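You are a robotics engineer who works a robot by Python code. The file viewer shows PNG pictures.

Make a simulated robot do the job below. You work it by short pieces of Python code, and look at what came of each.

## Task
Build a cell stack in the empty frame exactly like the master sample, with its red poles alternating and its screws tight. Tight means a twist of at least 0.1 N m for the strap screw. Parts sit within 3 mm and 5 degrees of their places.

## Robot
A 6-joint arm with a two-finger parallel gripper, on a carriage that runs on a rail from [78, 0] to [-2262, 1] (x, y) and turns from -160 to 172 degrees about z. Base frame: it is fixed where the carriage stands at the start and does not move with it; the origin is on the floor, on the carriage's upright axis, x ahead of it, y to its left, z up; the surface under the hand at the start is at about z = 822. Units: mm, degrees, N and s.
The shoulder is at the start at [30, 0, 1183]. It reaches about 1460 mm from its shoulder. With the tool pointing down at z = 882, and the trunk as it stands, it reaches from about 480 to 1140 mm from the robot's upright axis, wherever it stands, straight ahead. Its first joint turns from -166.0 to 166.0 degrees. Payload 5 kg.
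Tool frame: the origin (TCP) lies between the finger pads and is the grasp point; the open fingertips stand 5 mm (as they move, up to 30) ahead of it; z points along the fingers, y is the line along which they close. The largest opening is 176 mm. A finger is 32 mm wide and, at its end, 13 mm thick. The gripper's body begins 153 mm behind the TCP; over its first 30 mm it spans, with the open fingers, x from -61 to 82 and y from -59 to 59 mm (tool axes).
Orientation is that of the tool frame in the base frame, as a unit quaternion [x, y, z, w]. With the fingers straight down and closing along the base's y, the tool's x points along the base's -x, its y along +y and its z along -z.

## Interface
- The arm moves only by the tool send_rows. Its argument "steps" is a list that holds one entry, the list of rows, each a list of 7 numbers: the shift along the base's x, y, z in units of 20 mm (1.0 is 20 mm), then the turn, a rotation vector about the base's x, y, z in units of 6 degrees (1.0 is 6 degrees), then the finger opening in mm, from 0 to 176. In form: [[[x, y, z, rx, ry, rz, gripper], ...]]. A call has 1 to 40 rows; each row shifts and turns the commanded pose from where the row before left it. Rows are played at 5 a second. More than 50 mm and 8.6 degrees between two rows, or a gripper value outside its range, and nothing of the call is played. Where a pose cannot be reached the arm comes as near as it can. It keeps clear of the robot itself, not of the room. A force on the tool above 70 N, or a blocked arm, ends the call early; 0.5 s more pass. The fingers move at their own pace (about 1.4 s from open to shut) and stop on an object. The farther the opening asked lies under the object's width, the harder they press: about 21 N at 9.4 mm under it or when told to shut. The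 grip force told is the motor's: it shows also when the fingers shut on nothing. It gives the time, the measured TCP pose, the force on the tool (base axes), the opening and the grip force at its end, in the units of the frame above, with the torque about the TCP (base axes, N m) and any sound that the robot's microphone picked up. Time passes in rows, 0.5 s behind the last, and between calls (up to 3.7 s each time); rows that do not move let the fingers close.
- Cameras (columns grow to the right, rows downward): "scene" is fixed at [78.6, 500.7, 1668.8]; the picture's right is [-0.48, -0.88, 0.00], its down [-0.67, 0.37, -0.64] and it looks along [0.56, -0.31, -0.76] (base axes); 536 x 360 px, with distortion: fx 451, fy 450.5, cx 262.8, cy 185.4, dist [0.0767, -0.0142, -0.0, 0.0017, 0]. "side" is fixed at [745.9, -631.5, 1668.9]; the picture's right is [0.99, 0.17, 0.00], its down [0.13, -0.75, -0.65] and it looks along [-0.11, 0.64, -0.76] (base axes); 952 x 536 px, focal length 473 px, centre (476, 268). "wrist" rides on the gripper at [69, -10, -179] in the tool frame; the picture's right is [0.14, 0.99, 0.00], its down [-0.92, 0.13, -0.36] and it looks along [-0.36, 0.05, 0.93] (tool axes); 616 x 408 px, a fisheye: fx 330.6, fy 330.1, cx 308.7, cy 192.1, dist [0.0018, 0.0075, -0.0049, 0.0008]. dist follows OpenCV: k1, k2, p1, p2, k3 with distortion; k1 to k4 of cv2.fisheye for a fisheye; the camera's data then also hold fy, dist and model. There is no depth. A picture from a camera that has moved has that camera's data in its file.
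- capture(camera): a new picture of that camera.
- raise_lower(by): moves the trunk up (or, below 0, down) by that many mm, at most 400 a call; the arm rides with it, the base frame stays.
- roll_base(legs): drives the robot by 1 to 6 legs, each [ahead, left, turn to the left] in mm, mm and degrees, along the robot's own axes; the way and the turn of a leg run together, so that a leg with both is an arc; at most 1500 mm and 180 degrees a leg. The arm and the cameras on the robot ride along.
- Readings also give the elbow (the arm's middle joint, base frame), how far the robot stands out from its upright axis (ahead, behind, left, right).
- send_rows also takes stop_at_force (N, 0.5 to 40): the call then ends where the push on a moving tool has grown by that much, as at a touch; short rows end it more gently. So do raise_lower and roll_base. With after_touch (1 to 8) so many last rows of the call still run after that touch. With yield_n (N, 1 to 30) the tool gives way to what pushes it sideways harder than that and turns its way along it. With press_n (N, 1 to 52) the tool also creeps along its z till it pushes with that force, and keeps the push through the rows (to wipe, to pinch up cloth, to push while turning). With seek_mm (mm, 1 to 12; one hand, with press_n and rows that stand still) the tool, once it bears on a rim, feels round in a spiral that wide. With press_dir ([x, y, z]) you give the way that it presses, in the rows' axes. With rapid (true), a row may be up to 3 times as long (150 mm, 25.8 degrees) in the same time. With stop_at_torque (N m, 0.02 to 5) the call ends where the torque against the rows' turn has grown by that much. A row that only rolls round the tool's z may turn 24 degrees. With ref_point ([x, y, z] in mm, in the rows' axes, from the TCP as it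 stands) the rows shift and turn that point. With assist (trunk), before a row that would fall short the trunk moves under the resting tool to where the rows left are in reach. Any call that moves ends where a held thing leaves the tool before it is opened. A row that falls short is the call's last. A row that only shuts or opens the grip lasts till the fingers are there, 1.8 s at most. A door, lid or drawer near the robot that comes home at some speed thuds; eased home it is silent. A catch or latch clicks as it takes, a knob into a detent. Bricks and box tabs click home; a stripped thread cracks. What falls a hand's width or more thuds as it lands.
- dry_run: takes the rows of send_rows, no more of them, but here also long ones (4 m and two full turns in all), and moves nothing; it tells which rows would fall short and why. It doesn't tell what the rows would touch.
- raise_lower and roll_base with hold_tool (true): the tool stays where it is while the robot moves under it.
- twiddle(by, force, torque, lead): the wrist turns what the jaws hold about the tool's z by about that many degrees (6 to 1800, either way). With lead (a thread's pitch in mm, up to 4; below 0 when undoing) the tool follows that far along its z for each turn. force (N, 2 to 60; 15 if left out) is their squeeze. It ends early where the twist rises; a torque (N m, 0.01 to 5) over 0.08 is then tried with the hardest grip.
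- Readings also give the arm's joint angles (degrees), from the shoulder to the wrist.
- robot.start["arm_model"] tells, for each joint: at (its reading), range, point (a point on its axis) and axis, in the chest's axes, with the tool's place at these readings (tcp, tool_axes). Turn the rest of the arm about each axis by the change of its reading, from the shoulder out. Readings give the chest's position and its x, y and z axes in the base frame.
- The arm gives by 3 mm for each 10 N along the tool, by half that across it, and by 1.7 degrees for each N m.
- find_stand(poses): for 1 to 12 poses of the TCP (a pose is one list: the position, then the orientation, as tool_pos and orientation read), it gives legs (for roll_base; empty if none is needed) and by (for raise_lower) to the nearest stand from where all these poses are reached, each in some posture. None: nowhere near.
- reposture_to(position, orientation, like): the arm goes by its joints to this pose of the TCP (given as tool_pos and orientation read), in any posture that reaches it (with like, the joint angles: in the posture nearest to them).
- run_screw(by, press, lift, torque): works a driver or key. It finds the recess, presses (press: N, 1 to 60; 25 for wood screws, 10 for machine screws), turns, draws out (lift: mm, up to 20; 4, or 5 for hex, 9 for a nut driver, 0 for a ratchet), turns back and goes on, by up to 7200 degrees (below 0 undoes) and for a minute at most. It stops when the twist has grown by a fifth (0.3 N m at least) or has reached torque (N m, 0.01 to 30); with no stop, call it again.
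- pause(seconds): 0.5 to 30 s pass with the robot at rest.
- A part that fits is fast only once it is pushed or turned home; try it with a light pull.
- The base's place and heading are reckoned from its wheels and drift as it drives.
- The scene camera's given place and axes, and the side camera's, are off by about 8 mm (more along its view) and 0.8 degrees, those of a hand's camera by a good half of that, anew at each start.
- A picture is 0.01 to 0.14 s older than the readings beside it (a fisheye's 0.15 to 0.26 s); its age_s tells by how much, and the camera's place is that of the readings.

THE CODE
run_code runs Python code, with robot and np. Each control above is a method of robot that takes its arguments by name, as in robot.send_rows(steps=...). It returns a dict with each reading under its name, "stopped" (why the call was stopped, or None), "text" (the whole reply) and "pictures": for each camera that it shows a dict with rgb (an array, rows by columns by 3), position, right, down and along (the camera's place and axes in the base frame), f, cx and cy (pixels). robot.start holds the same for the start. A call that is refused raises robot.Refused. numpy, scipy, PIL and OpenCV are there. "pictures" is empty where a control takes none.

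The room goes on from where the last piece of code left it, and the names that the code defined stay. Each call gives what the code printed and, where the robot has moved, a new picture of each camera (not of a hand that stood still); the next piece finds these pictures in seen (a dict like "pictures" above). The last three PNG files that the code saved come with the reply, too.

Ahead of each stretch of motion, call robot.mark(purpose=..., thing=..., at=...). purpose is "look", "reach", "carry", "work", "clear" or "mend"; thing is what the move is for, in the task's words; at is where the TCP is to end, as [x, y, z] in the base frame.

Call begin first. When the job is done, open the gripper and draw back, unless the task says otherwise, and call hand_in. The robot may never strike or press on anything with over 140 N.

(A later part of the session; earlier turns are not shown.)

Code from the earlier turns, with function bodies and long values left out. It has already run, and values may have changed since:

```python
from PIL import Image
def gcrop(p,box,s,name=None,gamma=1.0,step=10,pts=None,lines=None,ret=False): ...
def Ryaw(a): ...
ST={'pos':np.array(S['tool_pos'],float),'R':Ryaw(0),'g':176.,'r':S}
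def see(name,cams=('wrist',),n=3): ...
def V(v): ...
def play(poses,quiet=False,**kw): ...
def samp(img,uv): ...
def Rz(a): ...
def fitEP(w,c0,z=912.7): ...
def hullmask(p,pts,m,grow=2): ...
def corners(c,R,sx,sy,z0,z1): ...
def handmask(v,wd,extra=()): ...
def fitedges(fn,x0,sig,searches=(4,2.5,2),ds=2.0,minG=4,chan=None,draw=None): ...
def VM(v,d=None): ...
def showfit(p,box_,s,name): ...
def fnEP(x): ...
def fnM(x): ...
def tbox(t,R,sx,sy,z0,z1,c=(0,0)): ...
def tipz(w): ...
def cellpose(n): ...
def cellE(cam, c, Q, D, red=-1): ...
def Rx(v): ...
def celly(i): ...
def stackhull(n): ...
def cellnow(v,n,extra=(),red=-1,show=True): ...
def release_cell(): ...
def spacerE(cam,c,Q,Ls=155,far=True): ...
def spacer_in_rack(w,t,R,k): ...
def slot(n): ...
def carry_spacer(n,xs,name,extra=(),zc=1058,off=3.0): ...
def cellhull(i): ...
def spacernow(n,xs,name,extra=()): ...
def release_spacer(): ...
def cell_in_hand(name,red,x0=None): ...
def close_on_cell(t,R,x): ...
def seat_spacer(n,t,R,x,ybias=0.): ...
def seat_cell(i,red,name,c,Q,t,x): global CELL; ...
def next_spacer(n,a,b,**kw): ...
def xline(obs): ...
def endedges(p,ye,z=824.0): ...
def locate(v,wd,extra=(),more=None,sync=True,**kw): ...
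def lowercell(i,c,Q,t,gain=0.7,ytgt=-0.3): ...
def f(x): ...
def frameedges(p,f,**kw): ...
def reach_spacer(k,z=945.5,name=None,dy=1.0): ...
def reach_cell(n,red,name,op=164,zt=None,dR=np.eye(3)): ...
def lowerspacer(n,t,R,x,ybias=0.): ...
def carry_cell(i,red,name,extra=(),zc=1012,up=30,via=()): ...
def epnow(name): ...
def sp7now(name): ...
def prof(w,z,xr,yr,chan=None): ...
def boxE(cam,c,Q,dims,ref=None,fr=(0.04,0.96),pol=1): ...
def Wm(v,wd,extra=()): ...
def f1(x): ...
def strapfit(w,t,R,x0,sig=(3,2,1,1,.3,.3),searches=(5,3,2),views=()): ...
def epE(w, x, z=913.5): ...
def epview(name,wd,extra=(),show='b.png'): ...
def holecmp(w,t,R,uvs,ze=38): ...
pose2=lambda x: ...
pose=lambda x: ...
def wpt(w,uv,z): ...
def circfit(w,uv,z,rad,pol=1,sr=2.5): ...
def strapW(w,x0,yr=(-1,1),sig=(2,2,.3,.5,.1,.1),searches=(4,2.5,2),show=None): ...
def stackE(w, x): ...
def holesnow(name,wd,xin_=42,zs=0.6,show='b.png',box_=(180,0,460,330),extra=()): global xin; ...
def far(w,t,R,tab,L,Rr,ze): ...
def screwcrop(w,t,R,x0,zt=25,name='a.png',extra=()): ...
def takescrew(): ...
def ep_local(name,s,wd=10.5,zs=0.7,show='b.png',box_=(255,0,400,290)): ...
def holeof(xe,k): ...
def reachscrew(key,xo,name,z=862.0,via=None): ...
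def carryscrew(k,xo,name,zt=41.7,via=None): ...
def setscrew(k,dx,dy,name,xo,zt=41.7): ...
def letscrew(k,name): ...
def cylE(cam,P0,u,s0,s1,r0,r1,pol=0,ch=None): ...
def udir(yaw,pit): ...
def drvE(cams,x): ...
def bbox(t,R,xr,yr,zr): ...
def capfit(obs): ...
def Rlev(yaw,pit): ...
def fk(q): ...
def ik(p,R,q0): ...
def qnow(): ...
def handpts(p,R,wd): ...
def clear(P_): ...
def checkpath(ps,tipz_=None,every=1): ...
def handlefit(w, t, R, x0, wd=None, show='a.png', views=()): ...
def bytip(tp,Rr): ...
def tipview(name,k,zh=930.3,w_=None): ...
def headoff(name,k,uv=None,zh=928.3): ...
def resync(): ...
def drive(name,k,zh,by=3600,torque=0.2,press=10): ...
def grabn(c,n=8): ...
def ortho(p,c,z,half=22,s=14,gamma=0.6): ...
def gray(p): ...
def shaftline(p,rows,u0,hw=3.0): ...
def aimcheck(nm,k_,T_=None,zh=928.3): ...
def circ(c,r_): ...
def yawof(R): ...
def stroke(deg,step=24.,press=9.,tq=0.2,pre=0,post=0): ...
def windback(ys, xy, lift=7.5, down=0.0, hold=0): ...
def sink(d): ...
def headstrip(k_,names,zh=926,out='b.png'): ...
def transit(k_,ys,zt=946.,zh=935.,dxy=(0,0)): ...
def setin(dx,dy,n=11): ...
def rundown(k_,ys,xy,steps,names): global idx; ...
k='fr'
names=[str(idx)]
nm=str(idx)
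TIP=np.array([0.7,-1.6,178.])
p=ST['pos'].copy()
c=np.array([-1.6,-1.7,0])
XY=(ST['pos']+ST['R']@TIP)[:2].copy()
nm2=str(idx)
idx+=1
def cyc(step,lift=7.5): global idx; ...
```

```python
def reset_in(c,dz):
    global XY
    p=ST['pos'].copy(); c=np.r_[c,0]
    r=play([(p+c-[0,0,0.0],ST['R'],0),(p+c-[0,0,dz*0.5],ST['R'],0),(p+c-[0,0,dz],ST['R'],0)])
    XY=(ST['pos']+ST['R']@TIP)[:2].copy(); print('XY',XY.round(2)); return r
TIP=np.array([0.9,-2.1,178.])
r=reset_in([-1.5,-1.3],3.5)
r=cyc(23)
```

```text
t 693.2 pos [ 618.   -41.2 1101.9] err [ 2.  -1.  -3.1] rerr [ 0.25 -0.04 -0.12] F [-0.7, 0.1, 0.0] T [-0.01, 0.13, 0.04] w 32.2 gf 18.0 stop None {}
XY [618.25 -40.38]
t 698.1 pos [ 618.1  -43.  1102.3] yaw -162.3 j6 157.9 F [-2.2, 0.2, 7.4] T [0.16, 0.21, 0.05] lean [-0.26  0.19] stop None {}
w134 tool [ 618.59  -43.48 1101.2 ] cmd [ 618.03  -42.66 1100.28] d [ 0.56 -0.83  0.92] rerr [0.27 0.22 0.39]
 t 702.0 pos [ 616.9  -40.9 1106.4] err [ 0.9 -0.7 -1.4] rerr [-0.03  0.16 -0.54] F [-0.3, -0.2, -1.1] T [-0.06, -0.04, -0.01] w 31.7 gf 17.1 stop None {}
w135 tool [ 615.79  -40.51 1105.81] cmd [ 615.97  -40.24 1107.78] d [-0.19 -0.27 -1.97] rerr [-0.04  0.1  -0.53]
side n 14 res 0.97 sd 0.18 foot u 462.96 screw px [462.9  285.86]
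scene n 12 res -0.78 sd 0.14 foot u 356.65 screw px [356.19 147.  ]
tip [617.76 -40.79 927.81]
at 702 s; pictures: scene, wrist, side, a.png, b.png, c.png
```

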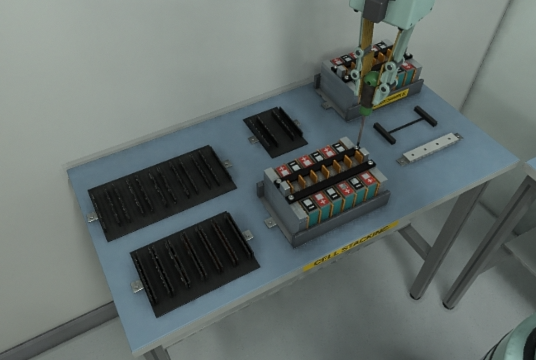

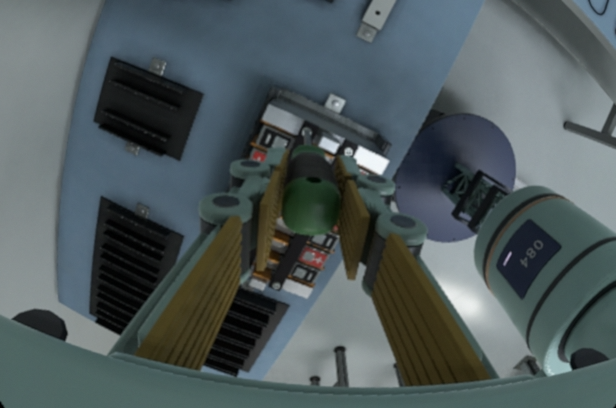

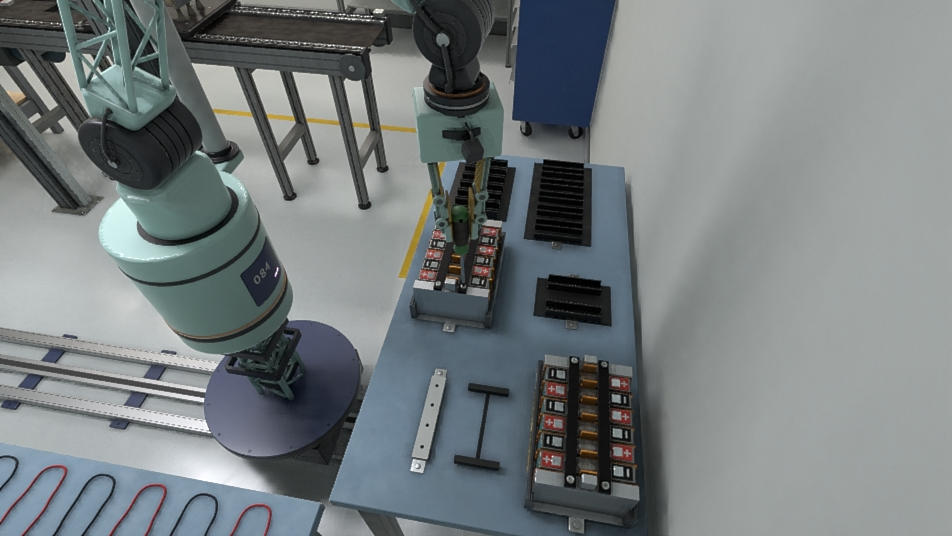

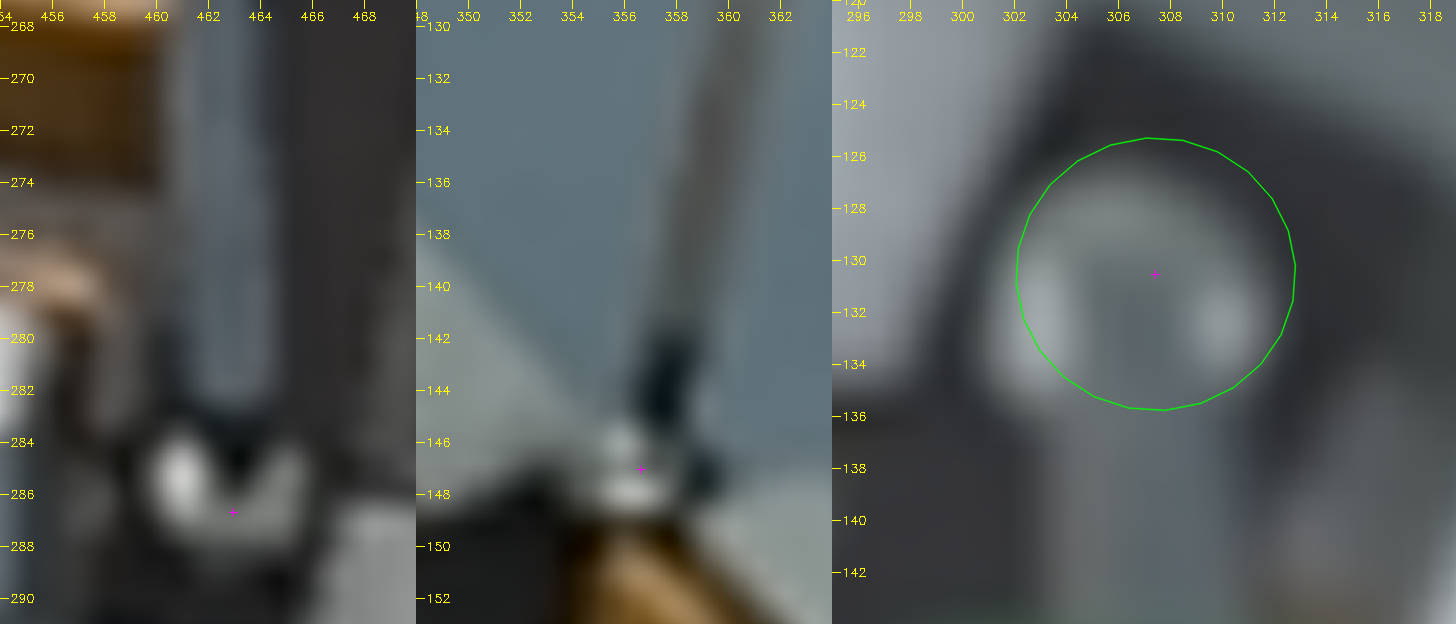

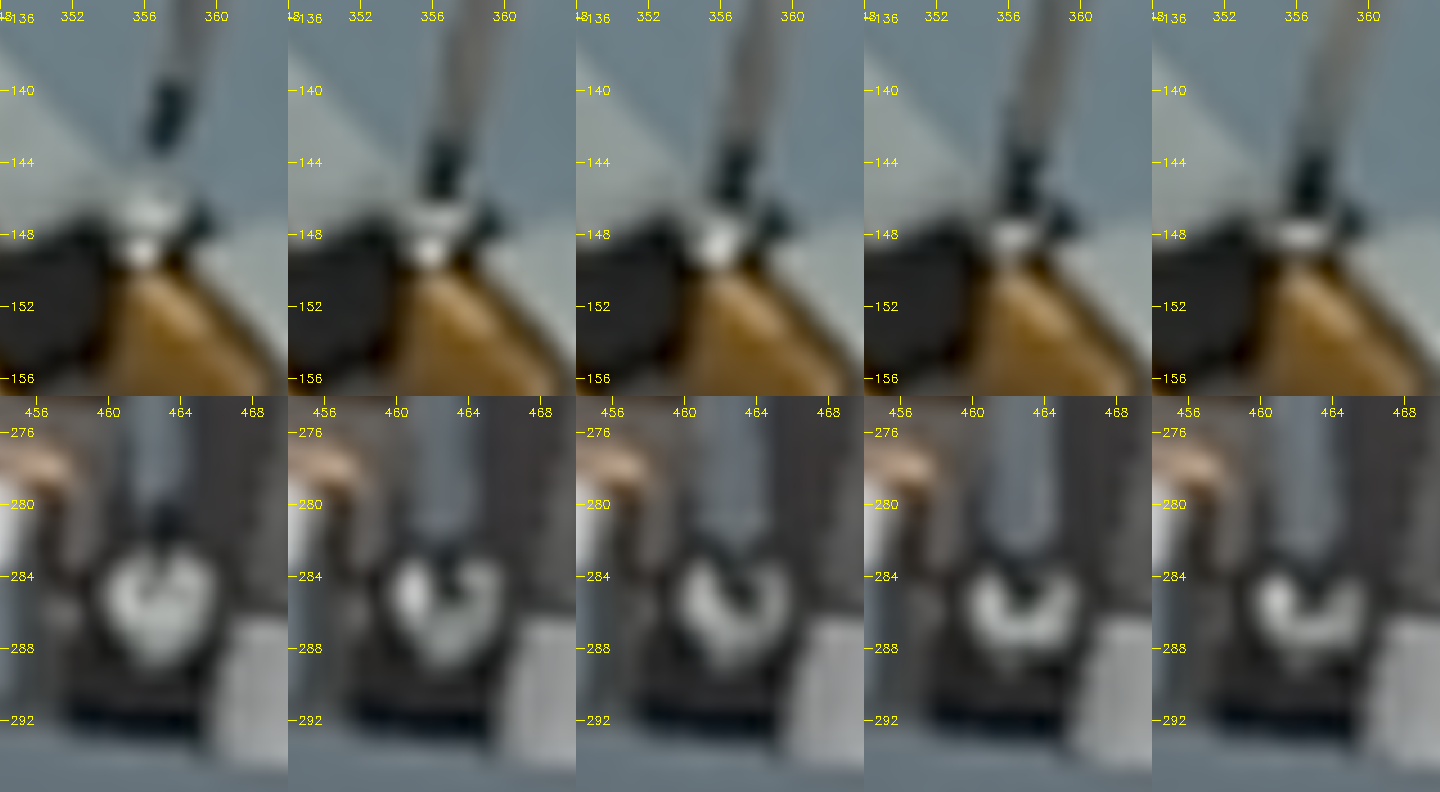

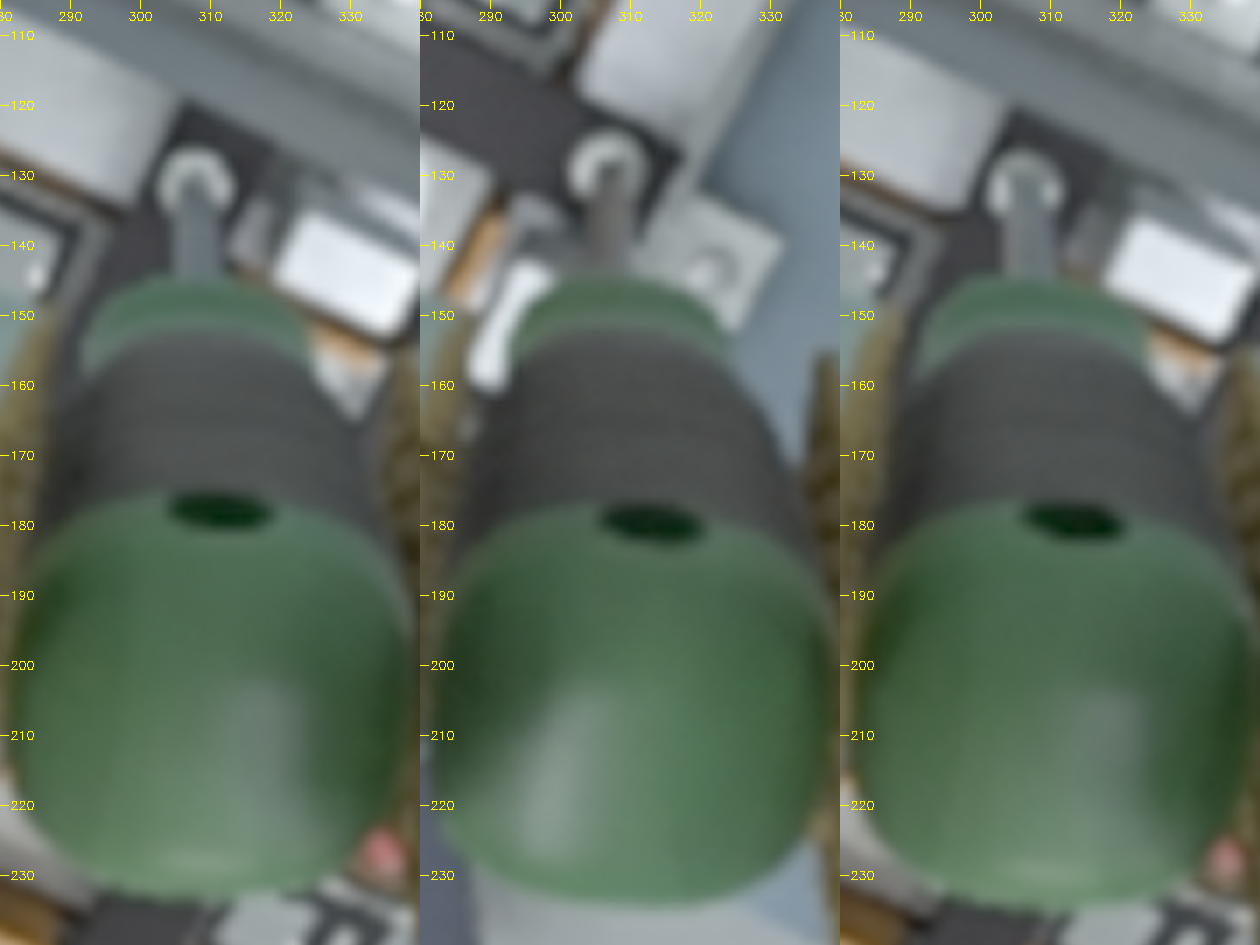

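```python
TIP=np.array([1.5,-2.6,178.])
r=reset_in([-0.1,1.5],3.5)
try: r=cyc(23,9.0)
except robot.Refused as e: print('refused',e)
```

```text
t 702.8 pos [ 617.   -40.1 1104.4] err [ 1.1 -1.4  0.1] rerr [-0.12  0.23  0.04] F [-1.0, -1.3, 5.6] T [-0.02, -0.04, 0.03] w 31.7 gf 16.9 stop None {}
XY [618.83 -39.28]
t 707.8 pos [ 619.9  -41.3 1103.2] yaw -162.3 j6 158.5 F [-2.2, 1.7, 7.9] T [0.09, 0.42, 0.02] lean [-0.66 -0.22] stop None {}
w136 tool [ 620.13  -42.47 1101.58] cmd [ 618.18  -42.21 1101.03] d [ 1.95 -0.26  0.55] rerr [0.06 0.63 0.24]
halt
side n 12 res 0.3 sd 0.08 foot u 462.93 screw px [462.92 286.33]
scene n 20 res -0.8 sd 0.29 foot u 355.74 screw px [356.09 147.46]
tip [618.79 -39.35 923.58]
at 708 s; pictures: scene, wrist, side, a.png, b.png, c.png
```

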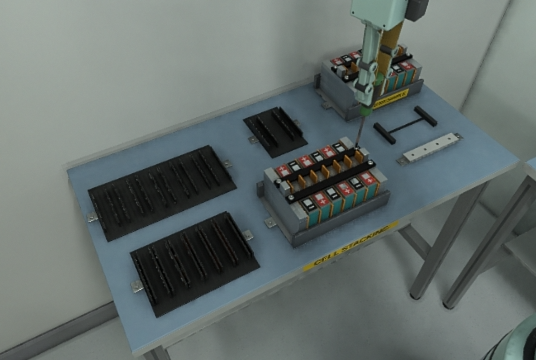

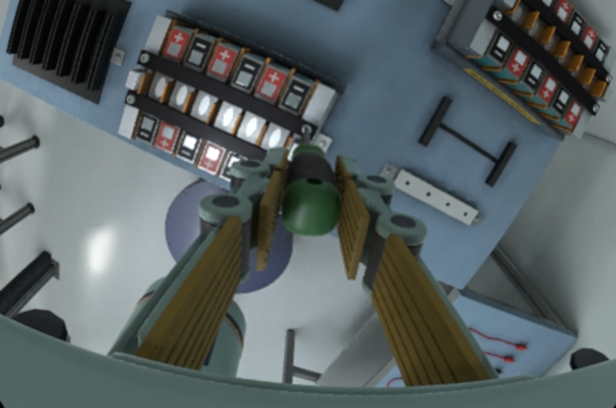

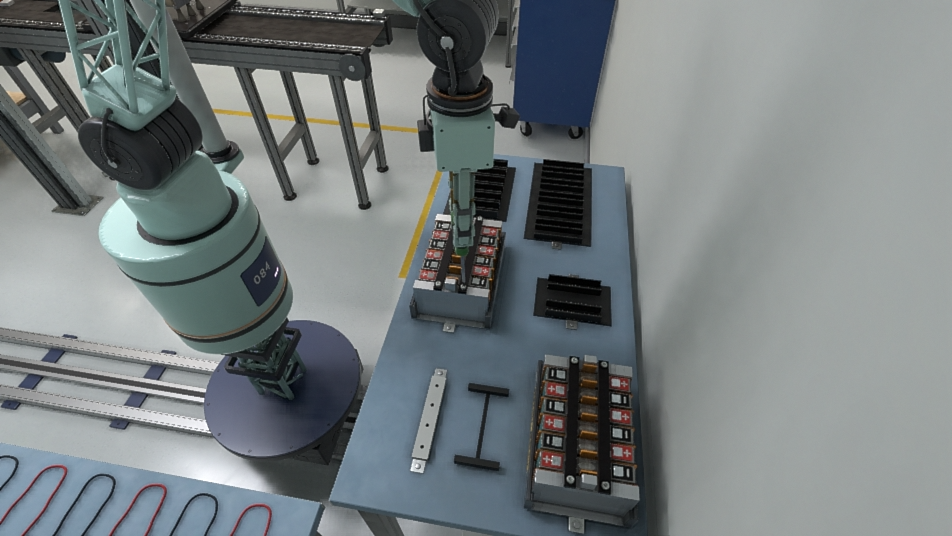

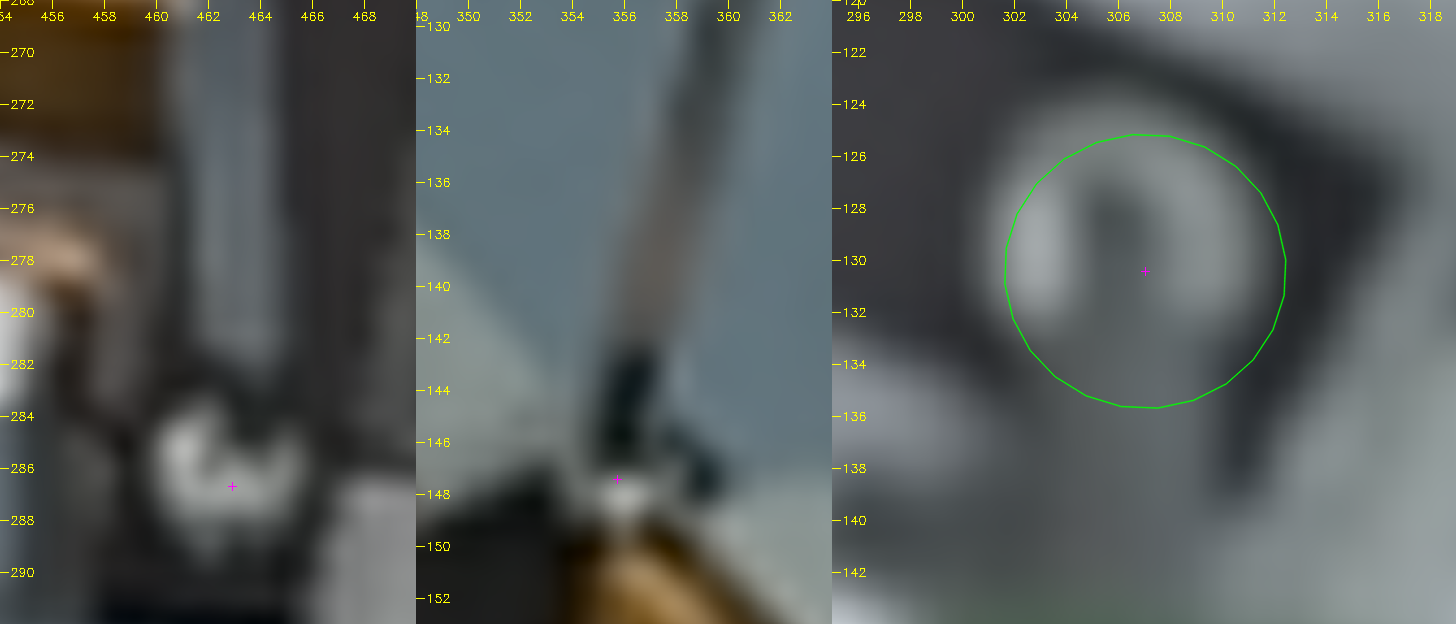

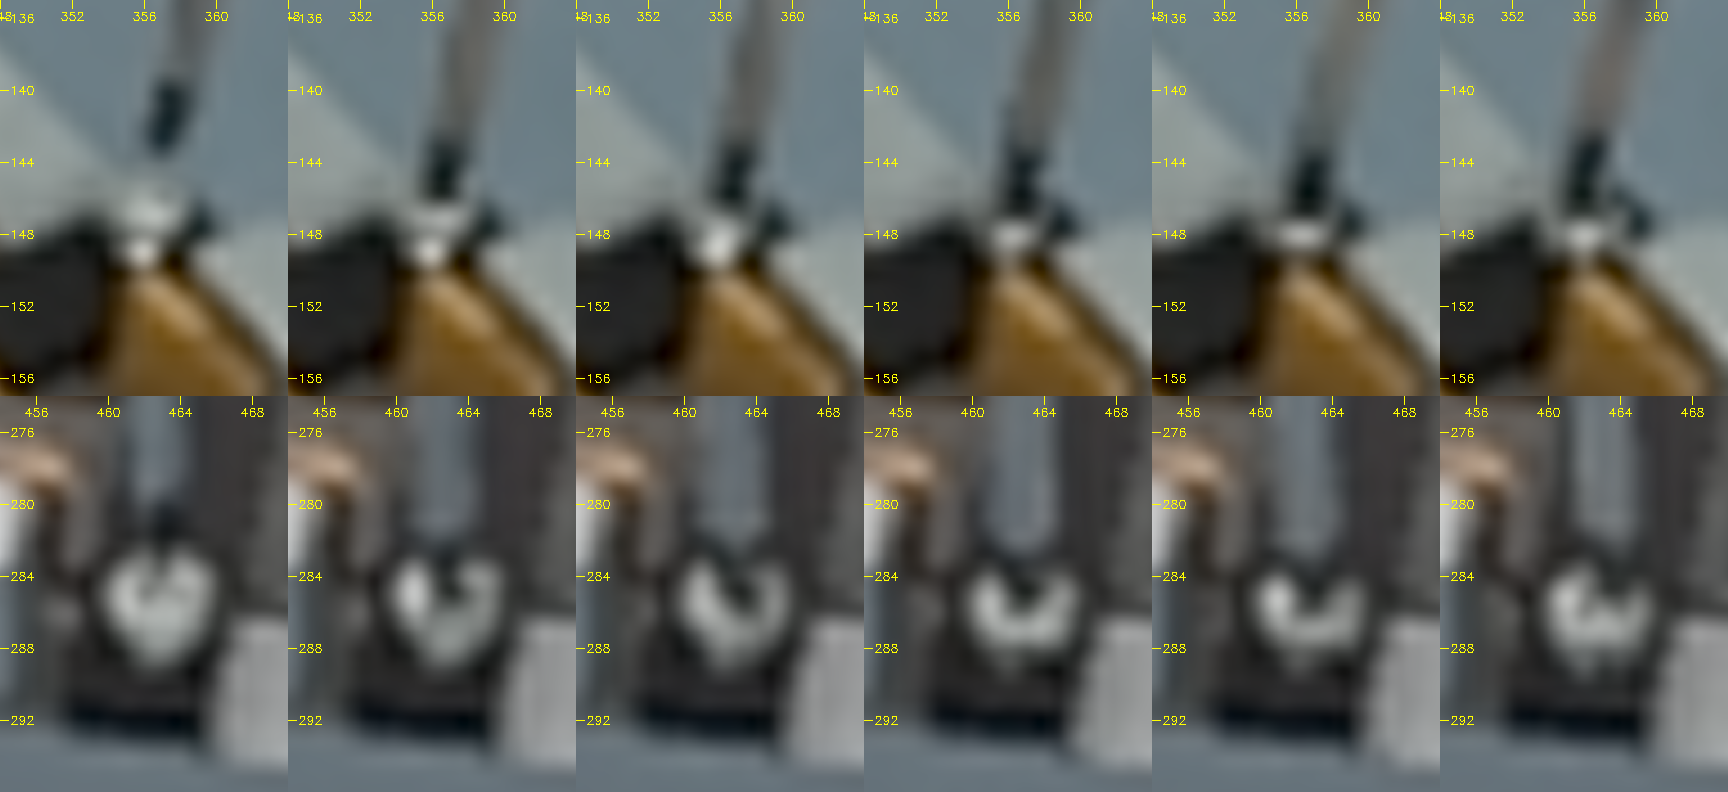

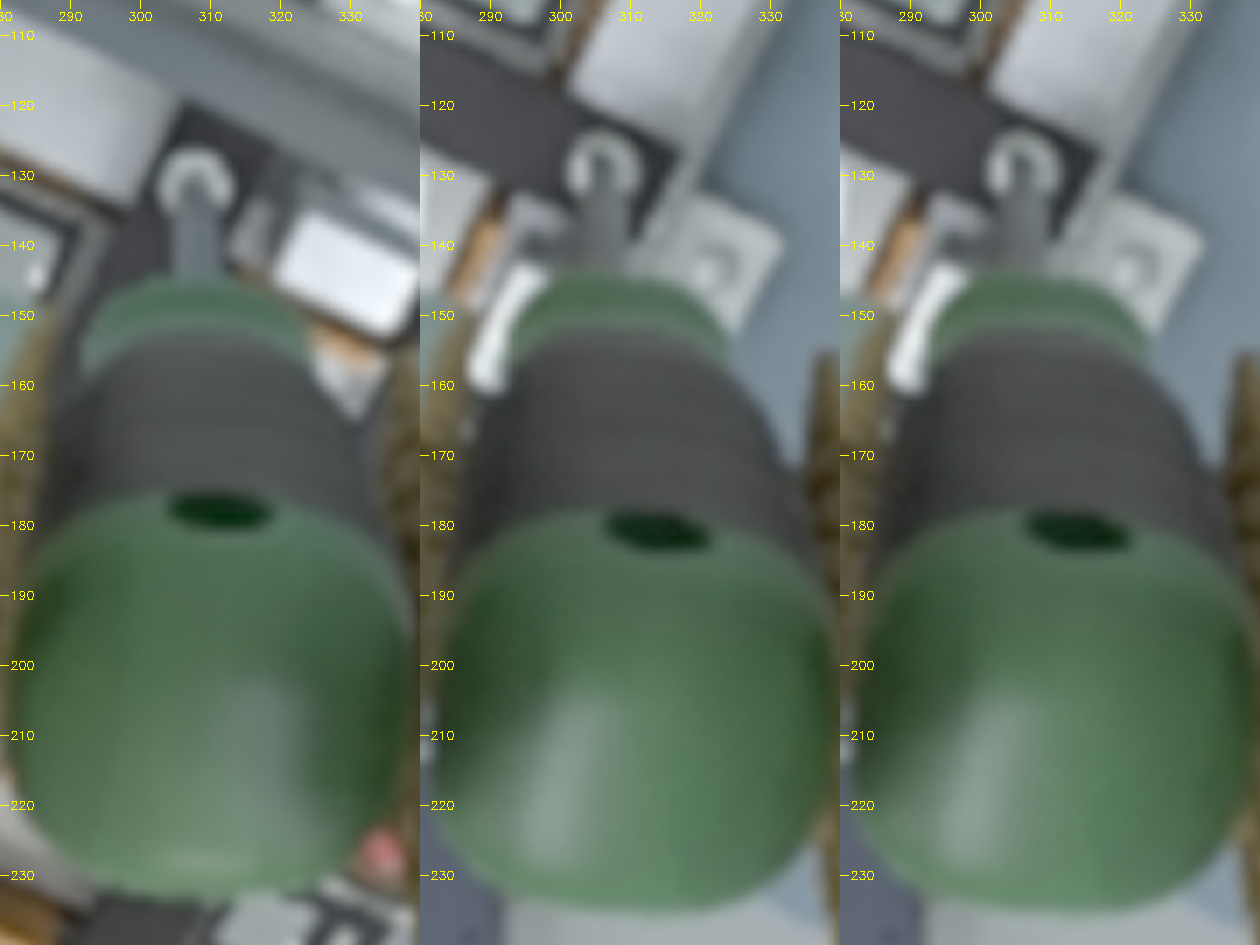

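```python
p=ST['pos'].copy(); r=play([(p+[0,0,4.5],ST['R'],0),(p+[0,0,9],ST['R'],0),(p+[0,0,9],ST['R'],0)])
see('w%d'%idx,('wrist','scene','side'),n=6); nA=str(idx); idx+=1; TIP=np.array([2.2,-2.9,176.]); aimcheck(nA,k,zh=927)
print('cmd',ST['pos'])
Image.fromarray(np.hstack([gcrop(V('w'+n),(280,105,340,240),7,None,0.6,step=10,ret=True) for n in ('135','136',nA)])).save('c.png')
headstrip(k,['127','130','133','135',nA])
```

```text
t 708.5 pos [ 620.8  -43.3 1108.3] err [ 2.6 -1.1 -1.7] rerr [-0.26  0.19 -0.01] F [0.0, -0.1, -1.1] T [0.01, -0.02, 0.0] w 31.7 gf 16.7 stop None {}
w137 tool [ 619.48  -42.64 1109.32] cmd [ 618.18  -42.21 1110.03] d [ 1.3  -0.43 -0.71] rerr [-0.2   0.19  0.2 ]
side n 13 res 0.3 sd 0.35 foot u 463.5 screw px [462.9  285.71]
scene n 16 res -0.93 sd 0.12 foot u 355.58 screw px [356.22 146.85]
tip [620.1  -39.82 933.31]
cmd [ 618.1765127   -42.21216227 1110.03      ]
at 709 s; pictures: scene, wrist, side, a.png, c.png, b.png
```

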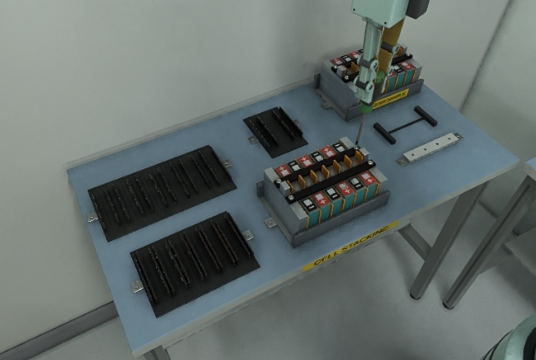

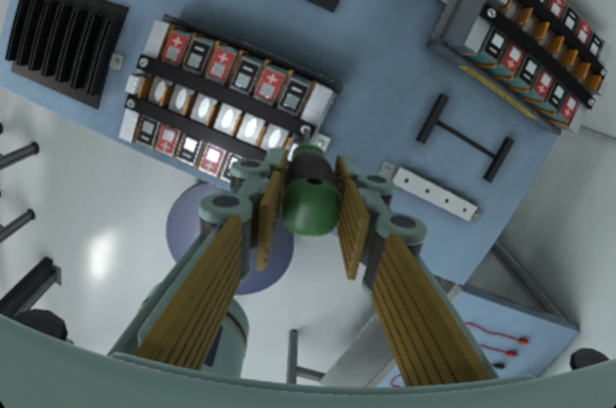

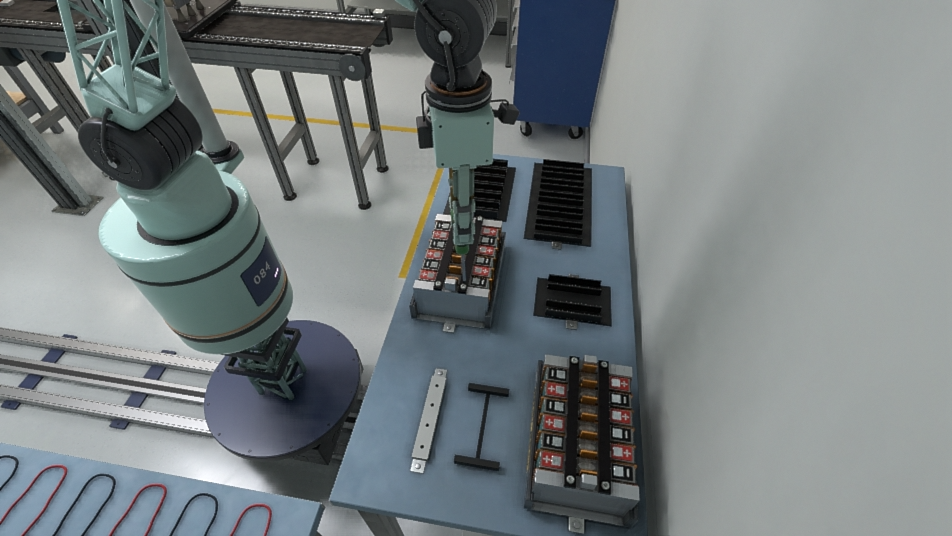

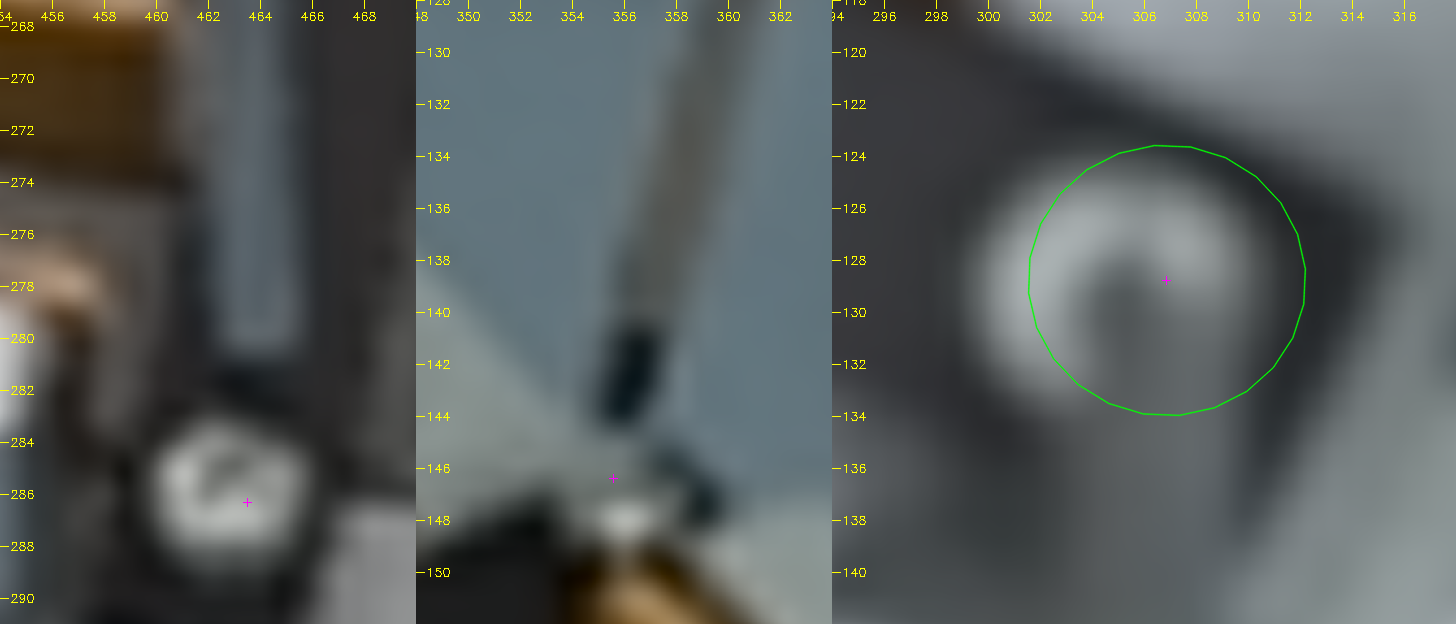

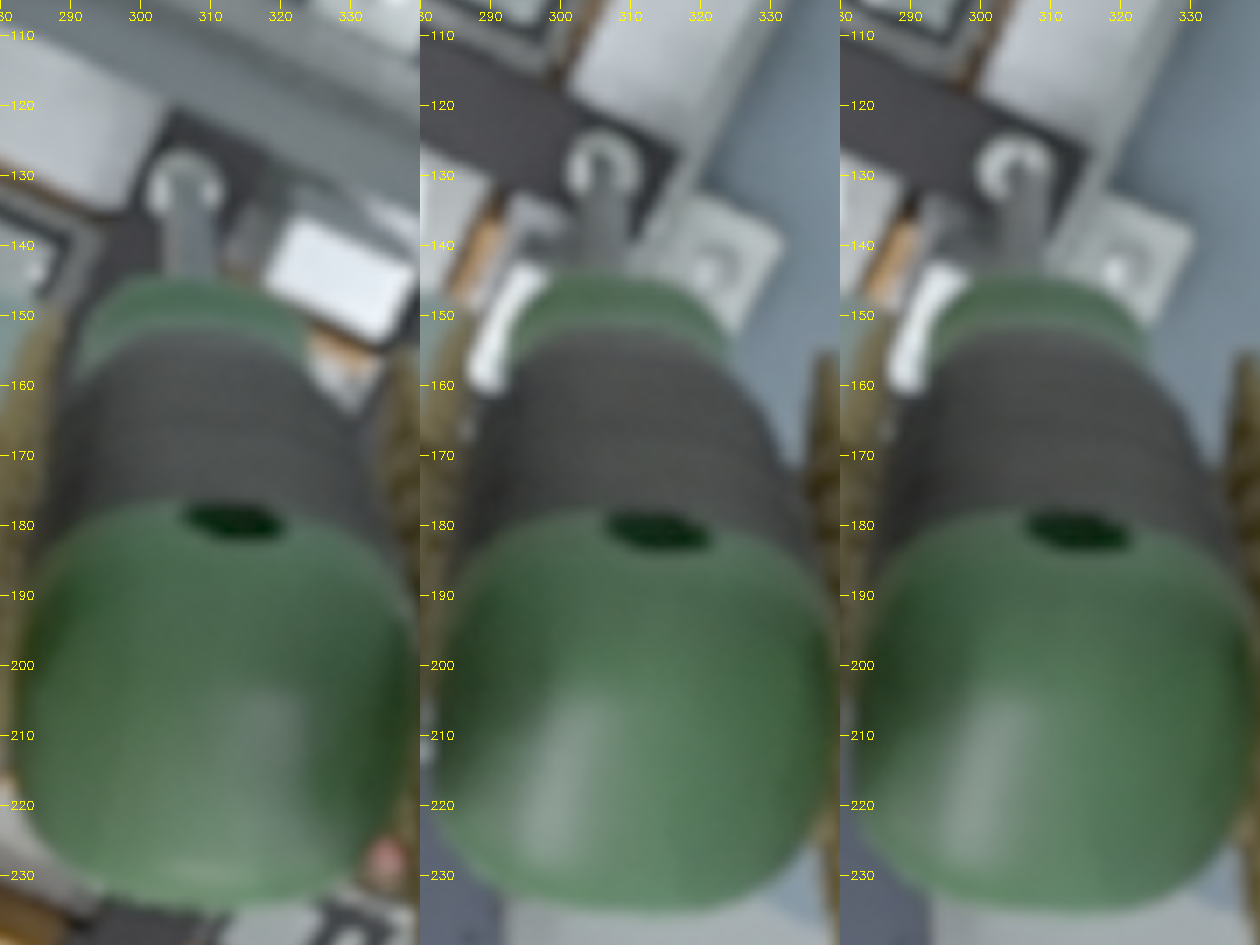

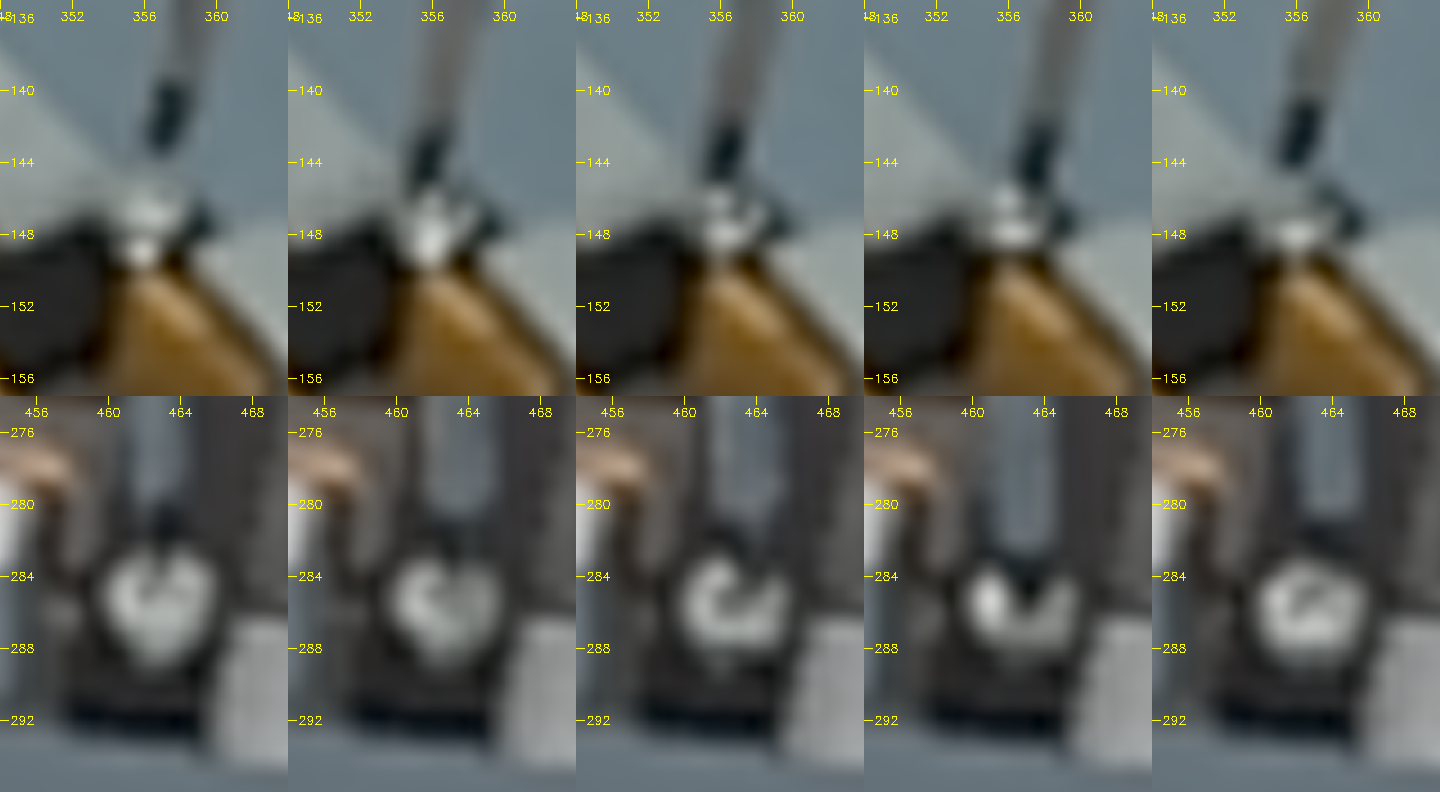

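```python
TIP=np.array([2.8,-2.0,176.]); XY=np.array([618.1,-40.1])
y0=yawof(ST['R']); tp=ST['pos']+ST['R']@TIP; print(tp); deg=(109.5-y0)%360; n=12
ps=[(bytip(np.r_[tp[:2]+(XY-tp[:2])*i/n,tp[2]],Ryaw(y0+deg*i/n)),Ryaw(y0+deg*i/n),0) for i in range(1,n+1)]
ps+=[(ps[-1][0]-[0,0,2.0],ps[-1][1],0)]*2
try: r=play(ps)
except robot.Refused as e: print(e); r=play(ps,rapid=True)
see('w%d'%idx,('wrist','scene','side'),n=6); nB=str(idx); idx+=1; aimcheck(nB,k,zh=926.5)
Image.fromarray(np.hstack([gcrop(V('w'+n),(280,105,340,240),7,None,0.6,step=10,ret=True) for n in ('131','135',nB)])).save('c.png')
headstrip(k,['127','131','135',nA,nB])
```

```text
[620.24550856 -39.46275213 934.03      ]
 t 712.5 pos [ 616.   -38.7 1106.3] err [ 0.7 -0.6 -1.7] rerr [0.07 0.09 0.13] F [-0.3, 0.2, -1.2] T [0.02, -0.01, -0.01] w 31.7 gf 17.4 stop None {}
w138 tool [ 616.06  -38.48 1107.15] cmd [ 615.28  -38.13 1108.03] d [ 0.78 -0.35 -0.88] rerr [ 0.15 -0.02  0.29]
side n 10 res 0.72 sd 0.06 foot u 463.36 screw px [462.9  285.86]
scene n 12 res -0.65 sd 0.15 foot u 356.18 screw px [356.19 147.  ]
tip [618.95 -39.97 931.15]
at 712 s; pictures: scene, wrist, side, a.png, c.png, b.png
```

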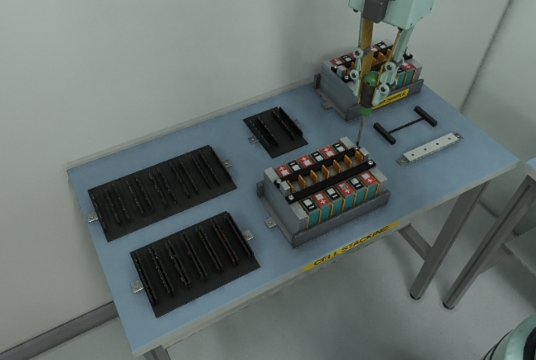

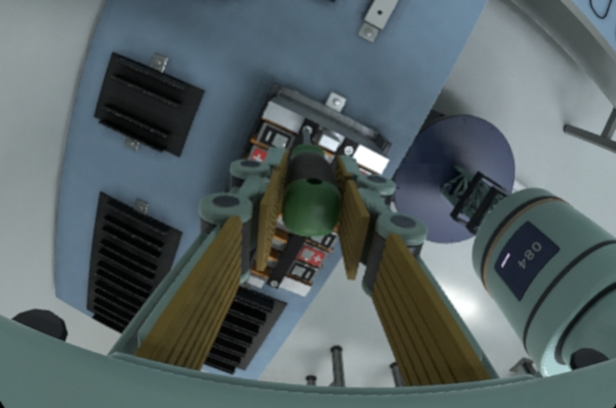

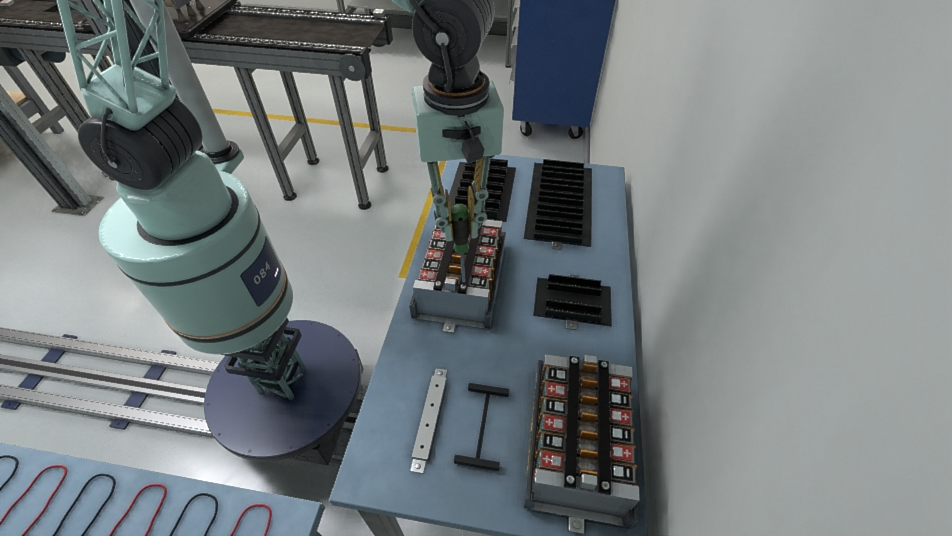

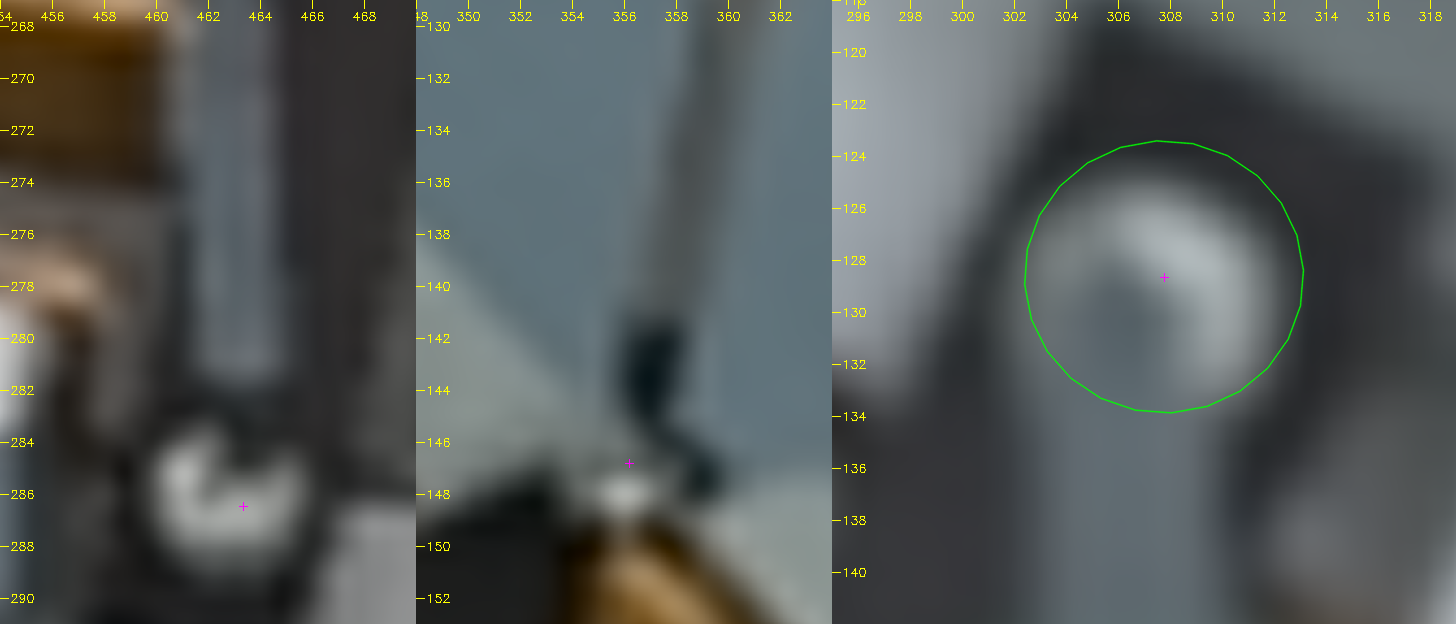

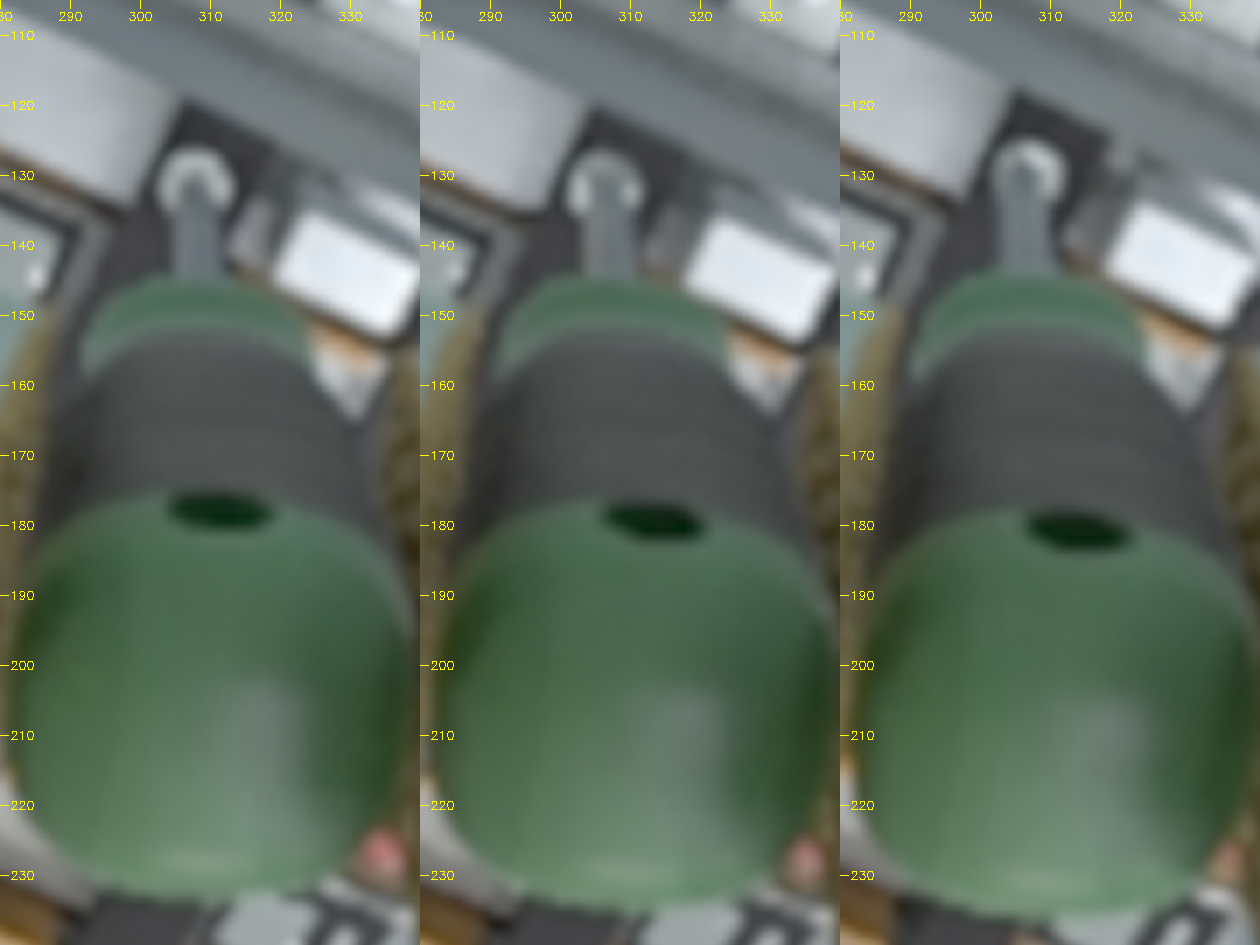

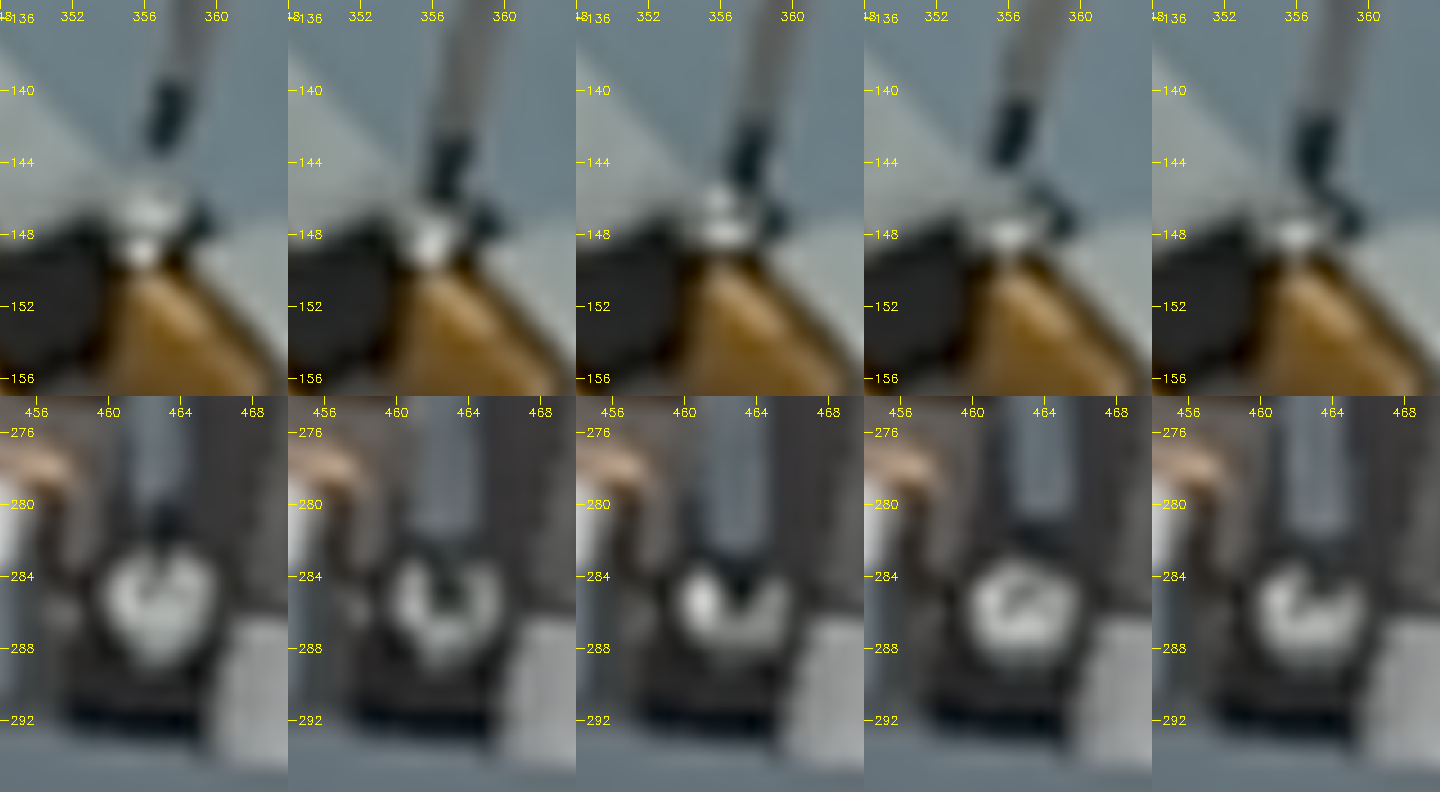

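```python
TIP=np.array([3.2,-3.4,176.])
r=setin(-1.2,1.2,8); XY=(ST['pos']+ST['R']@TIP)[:2].copy(); print(XY)
see('w%d'%idx,('wrist','scene','side'),n=6); nC=str(idx); idx+=1; aimcheck(nC,k,zh=926.5)
headstrip(k,['131','132','134','136',nB,nC])
```

```text
t 714.6 pos [ 615.   -37.4 1101.3] err [ 0.9 -0.5 -1. ] rerr [0.29 0.21 0.2 ] F [-0.6, 0.2, 0.2] T [0.03, 0.15, 0.0] w 31.7 gf 17.2 stop stopped in row 8: the force on the tool changed by as much as was asked; the commanded pose now lies on the row's line, as far along as the tool got {}
[618.35322083 -38.80972699]
w139 tool [ 614.62  -38.53 1101.17] cmd [ 614.08  -36.93 1102.3 ] d [ 0.54 -1.6  -1.13] rerr [0.15 0.18 0.05]
side n 9 res 0.8 sd 0.12 foot u 463.15 screw px [462.9  285.86]
scene n 13 res -1.0 sd 0.15 foot u 355.97 screw px [356.19 147.  ]
tip [618.35 -39.94 925.15]
at 715 s; pictures: scene, wrist, side, a.png, b.png
```

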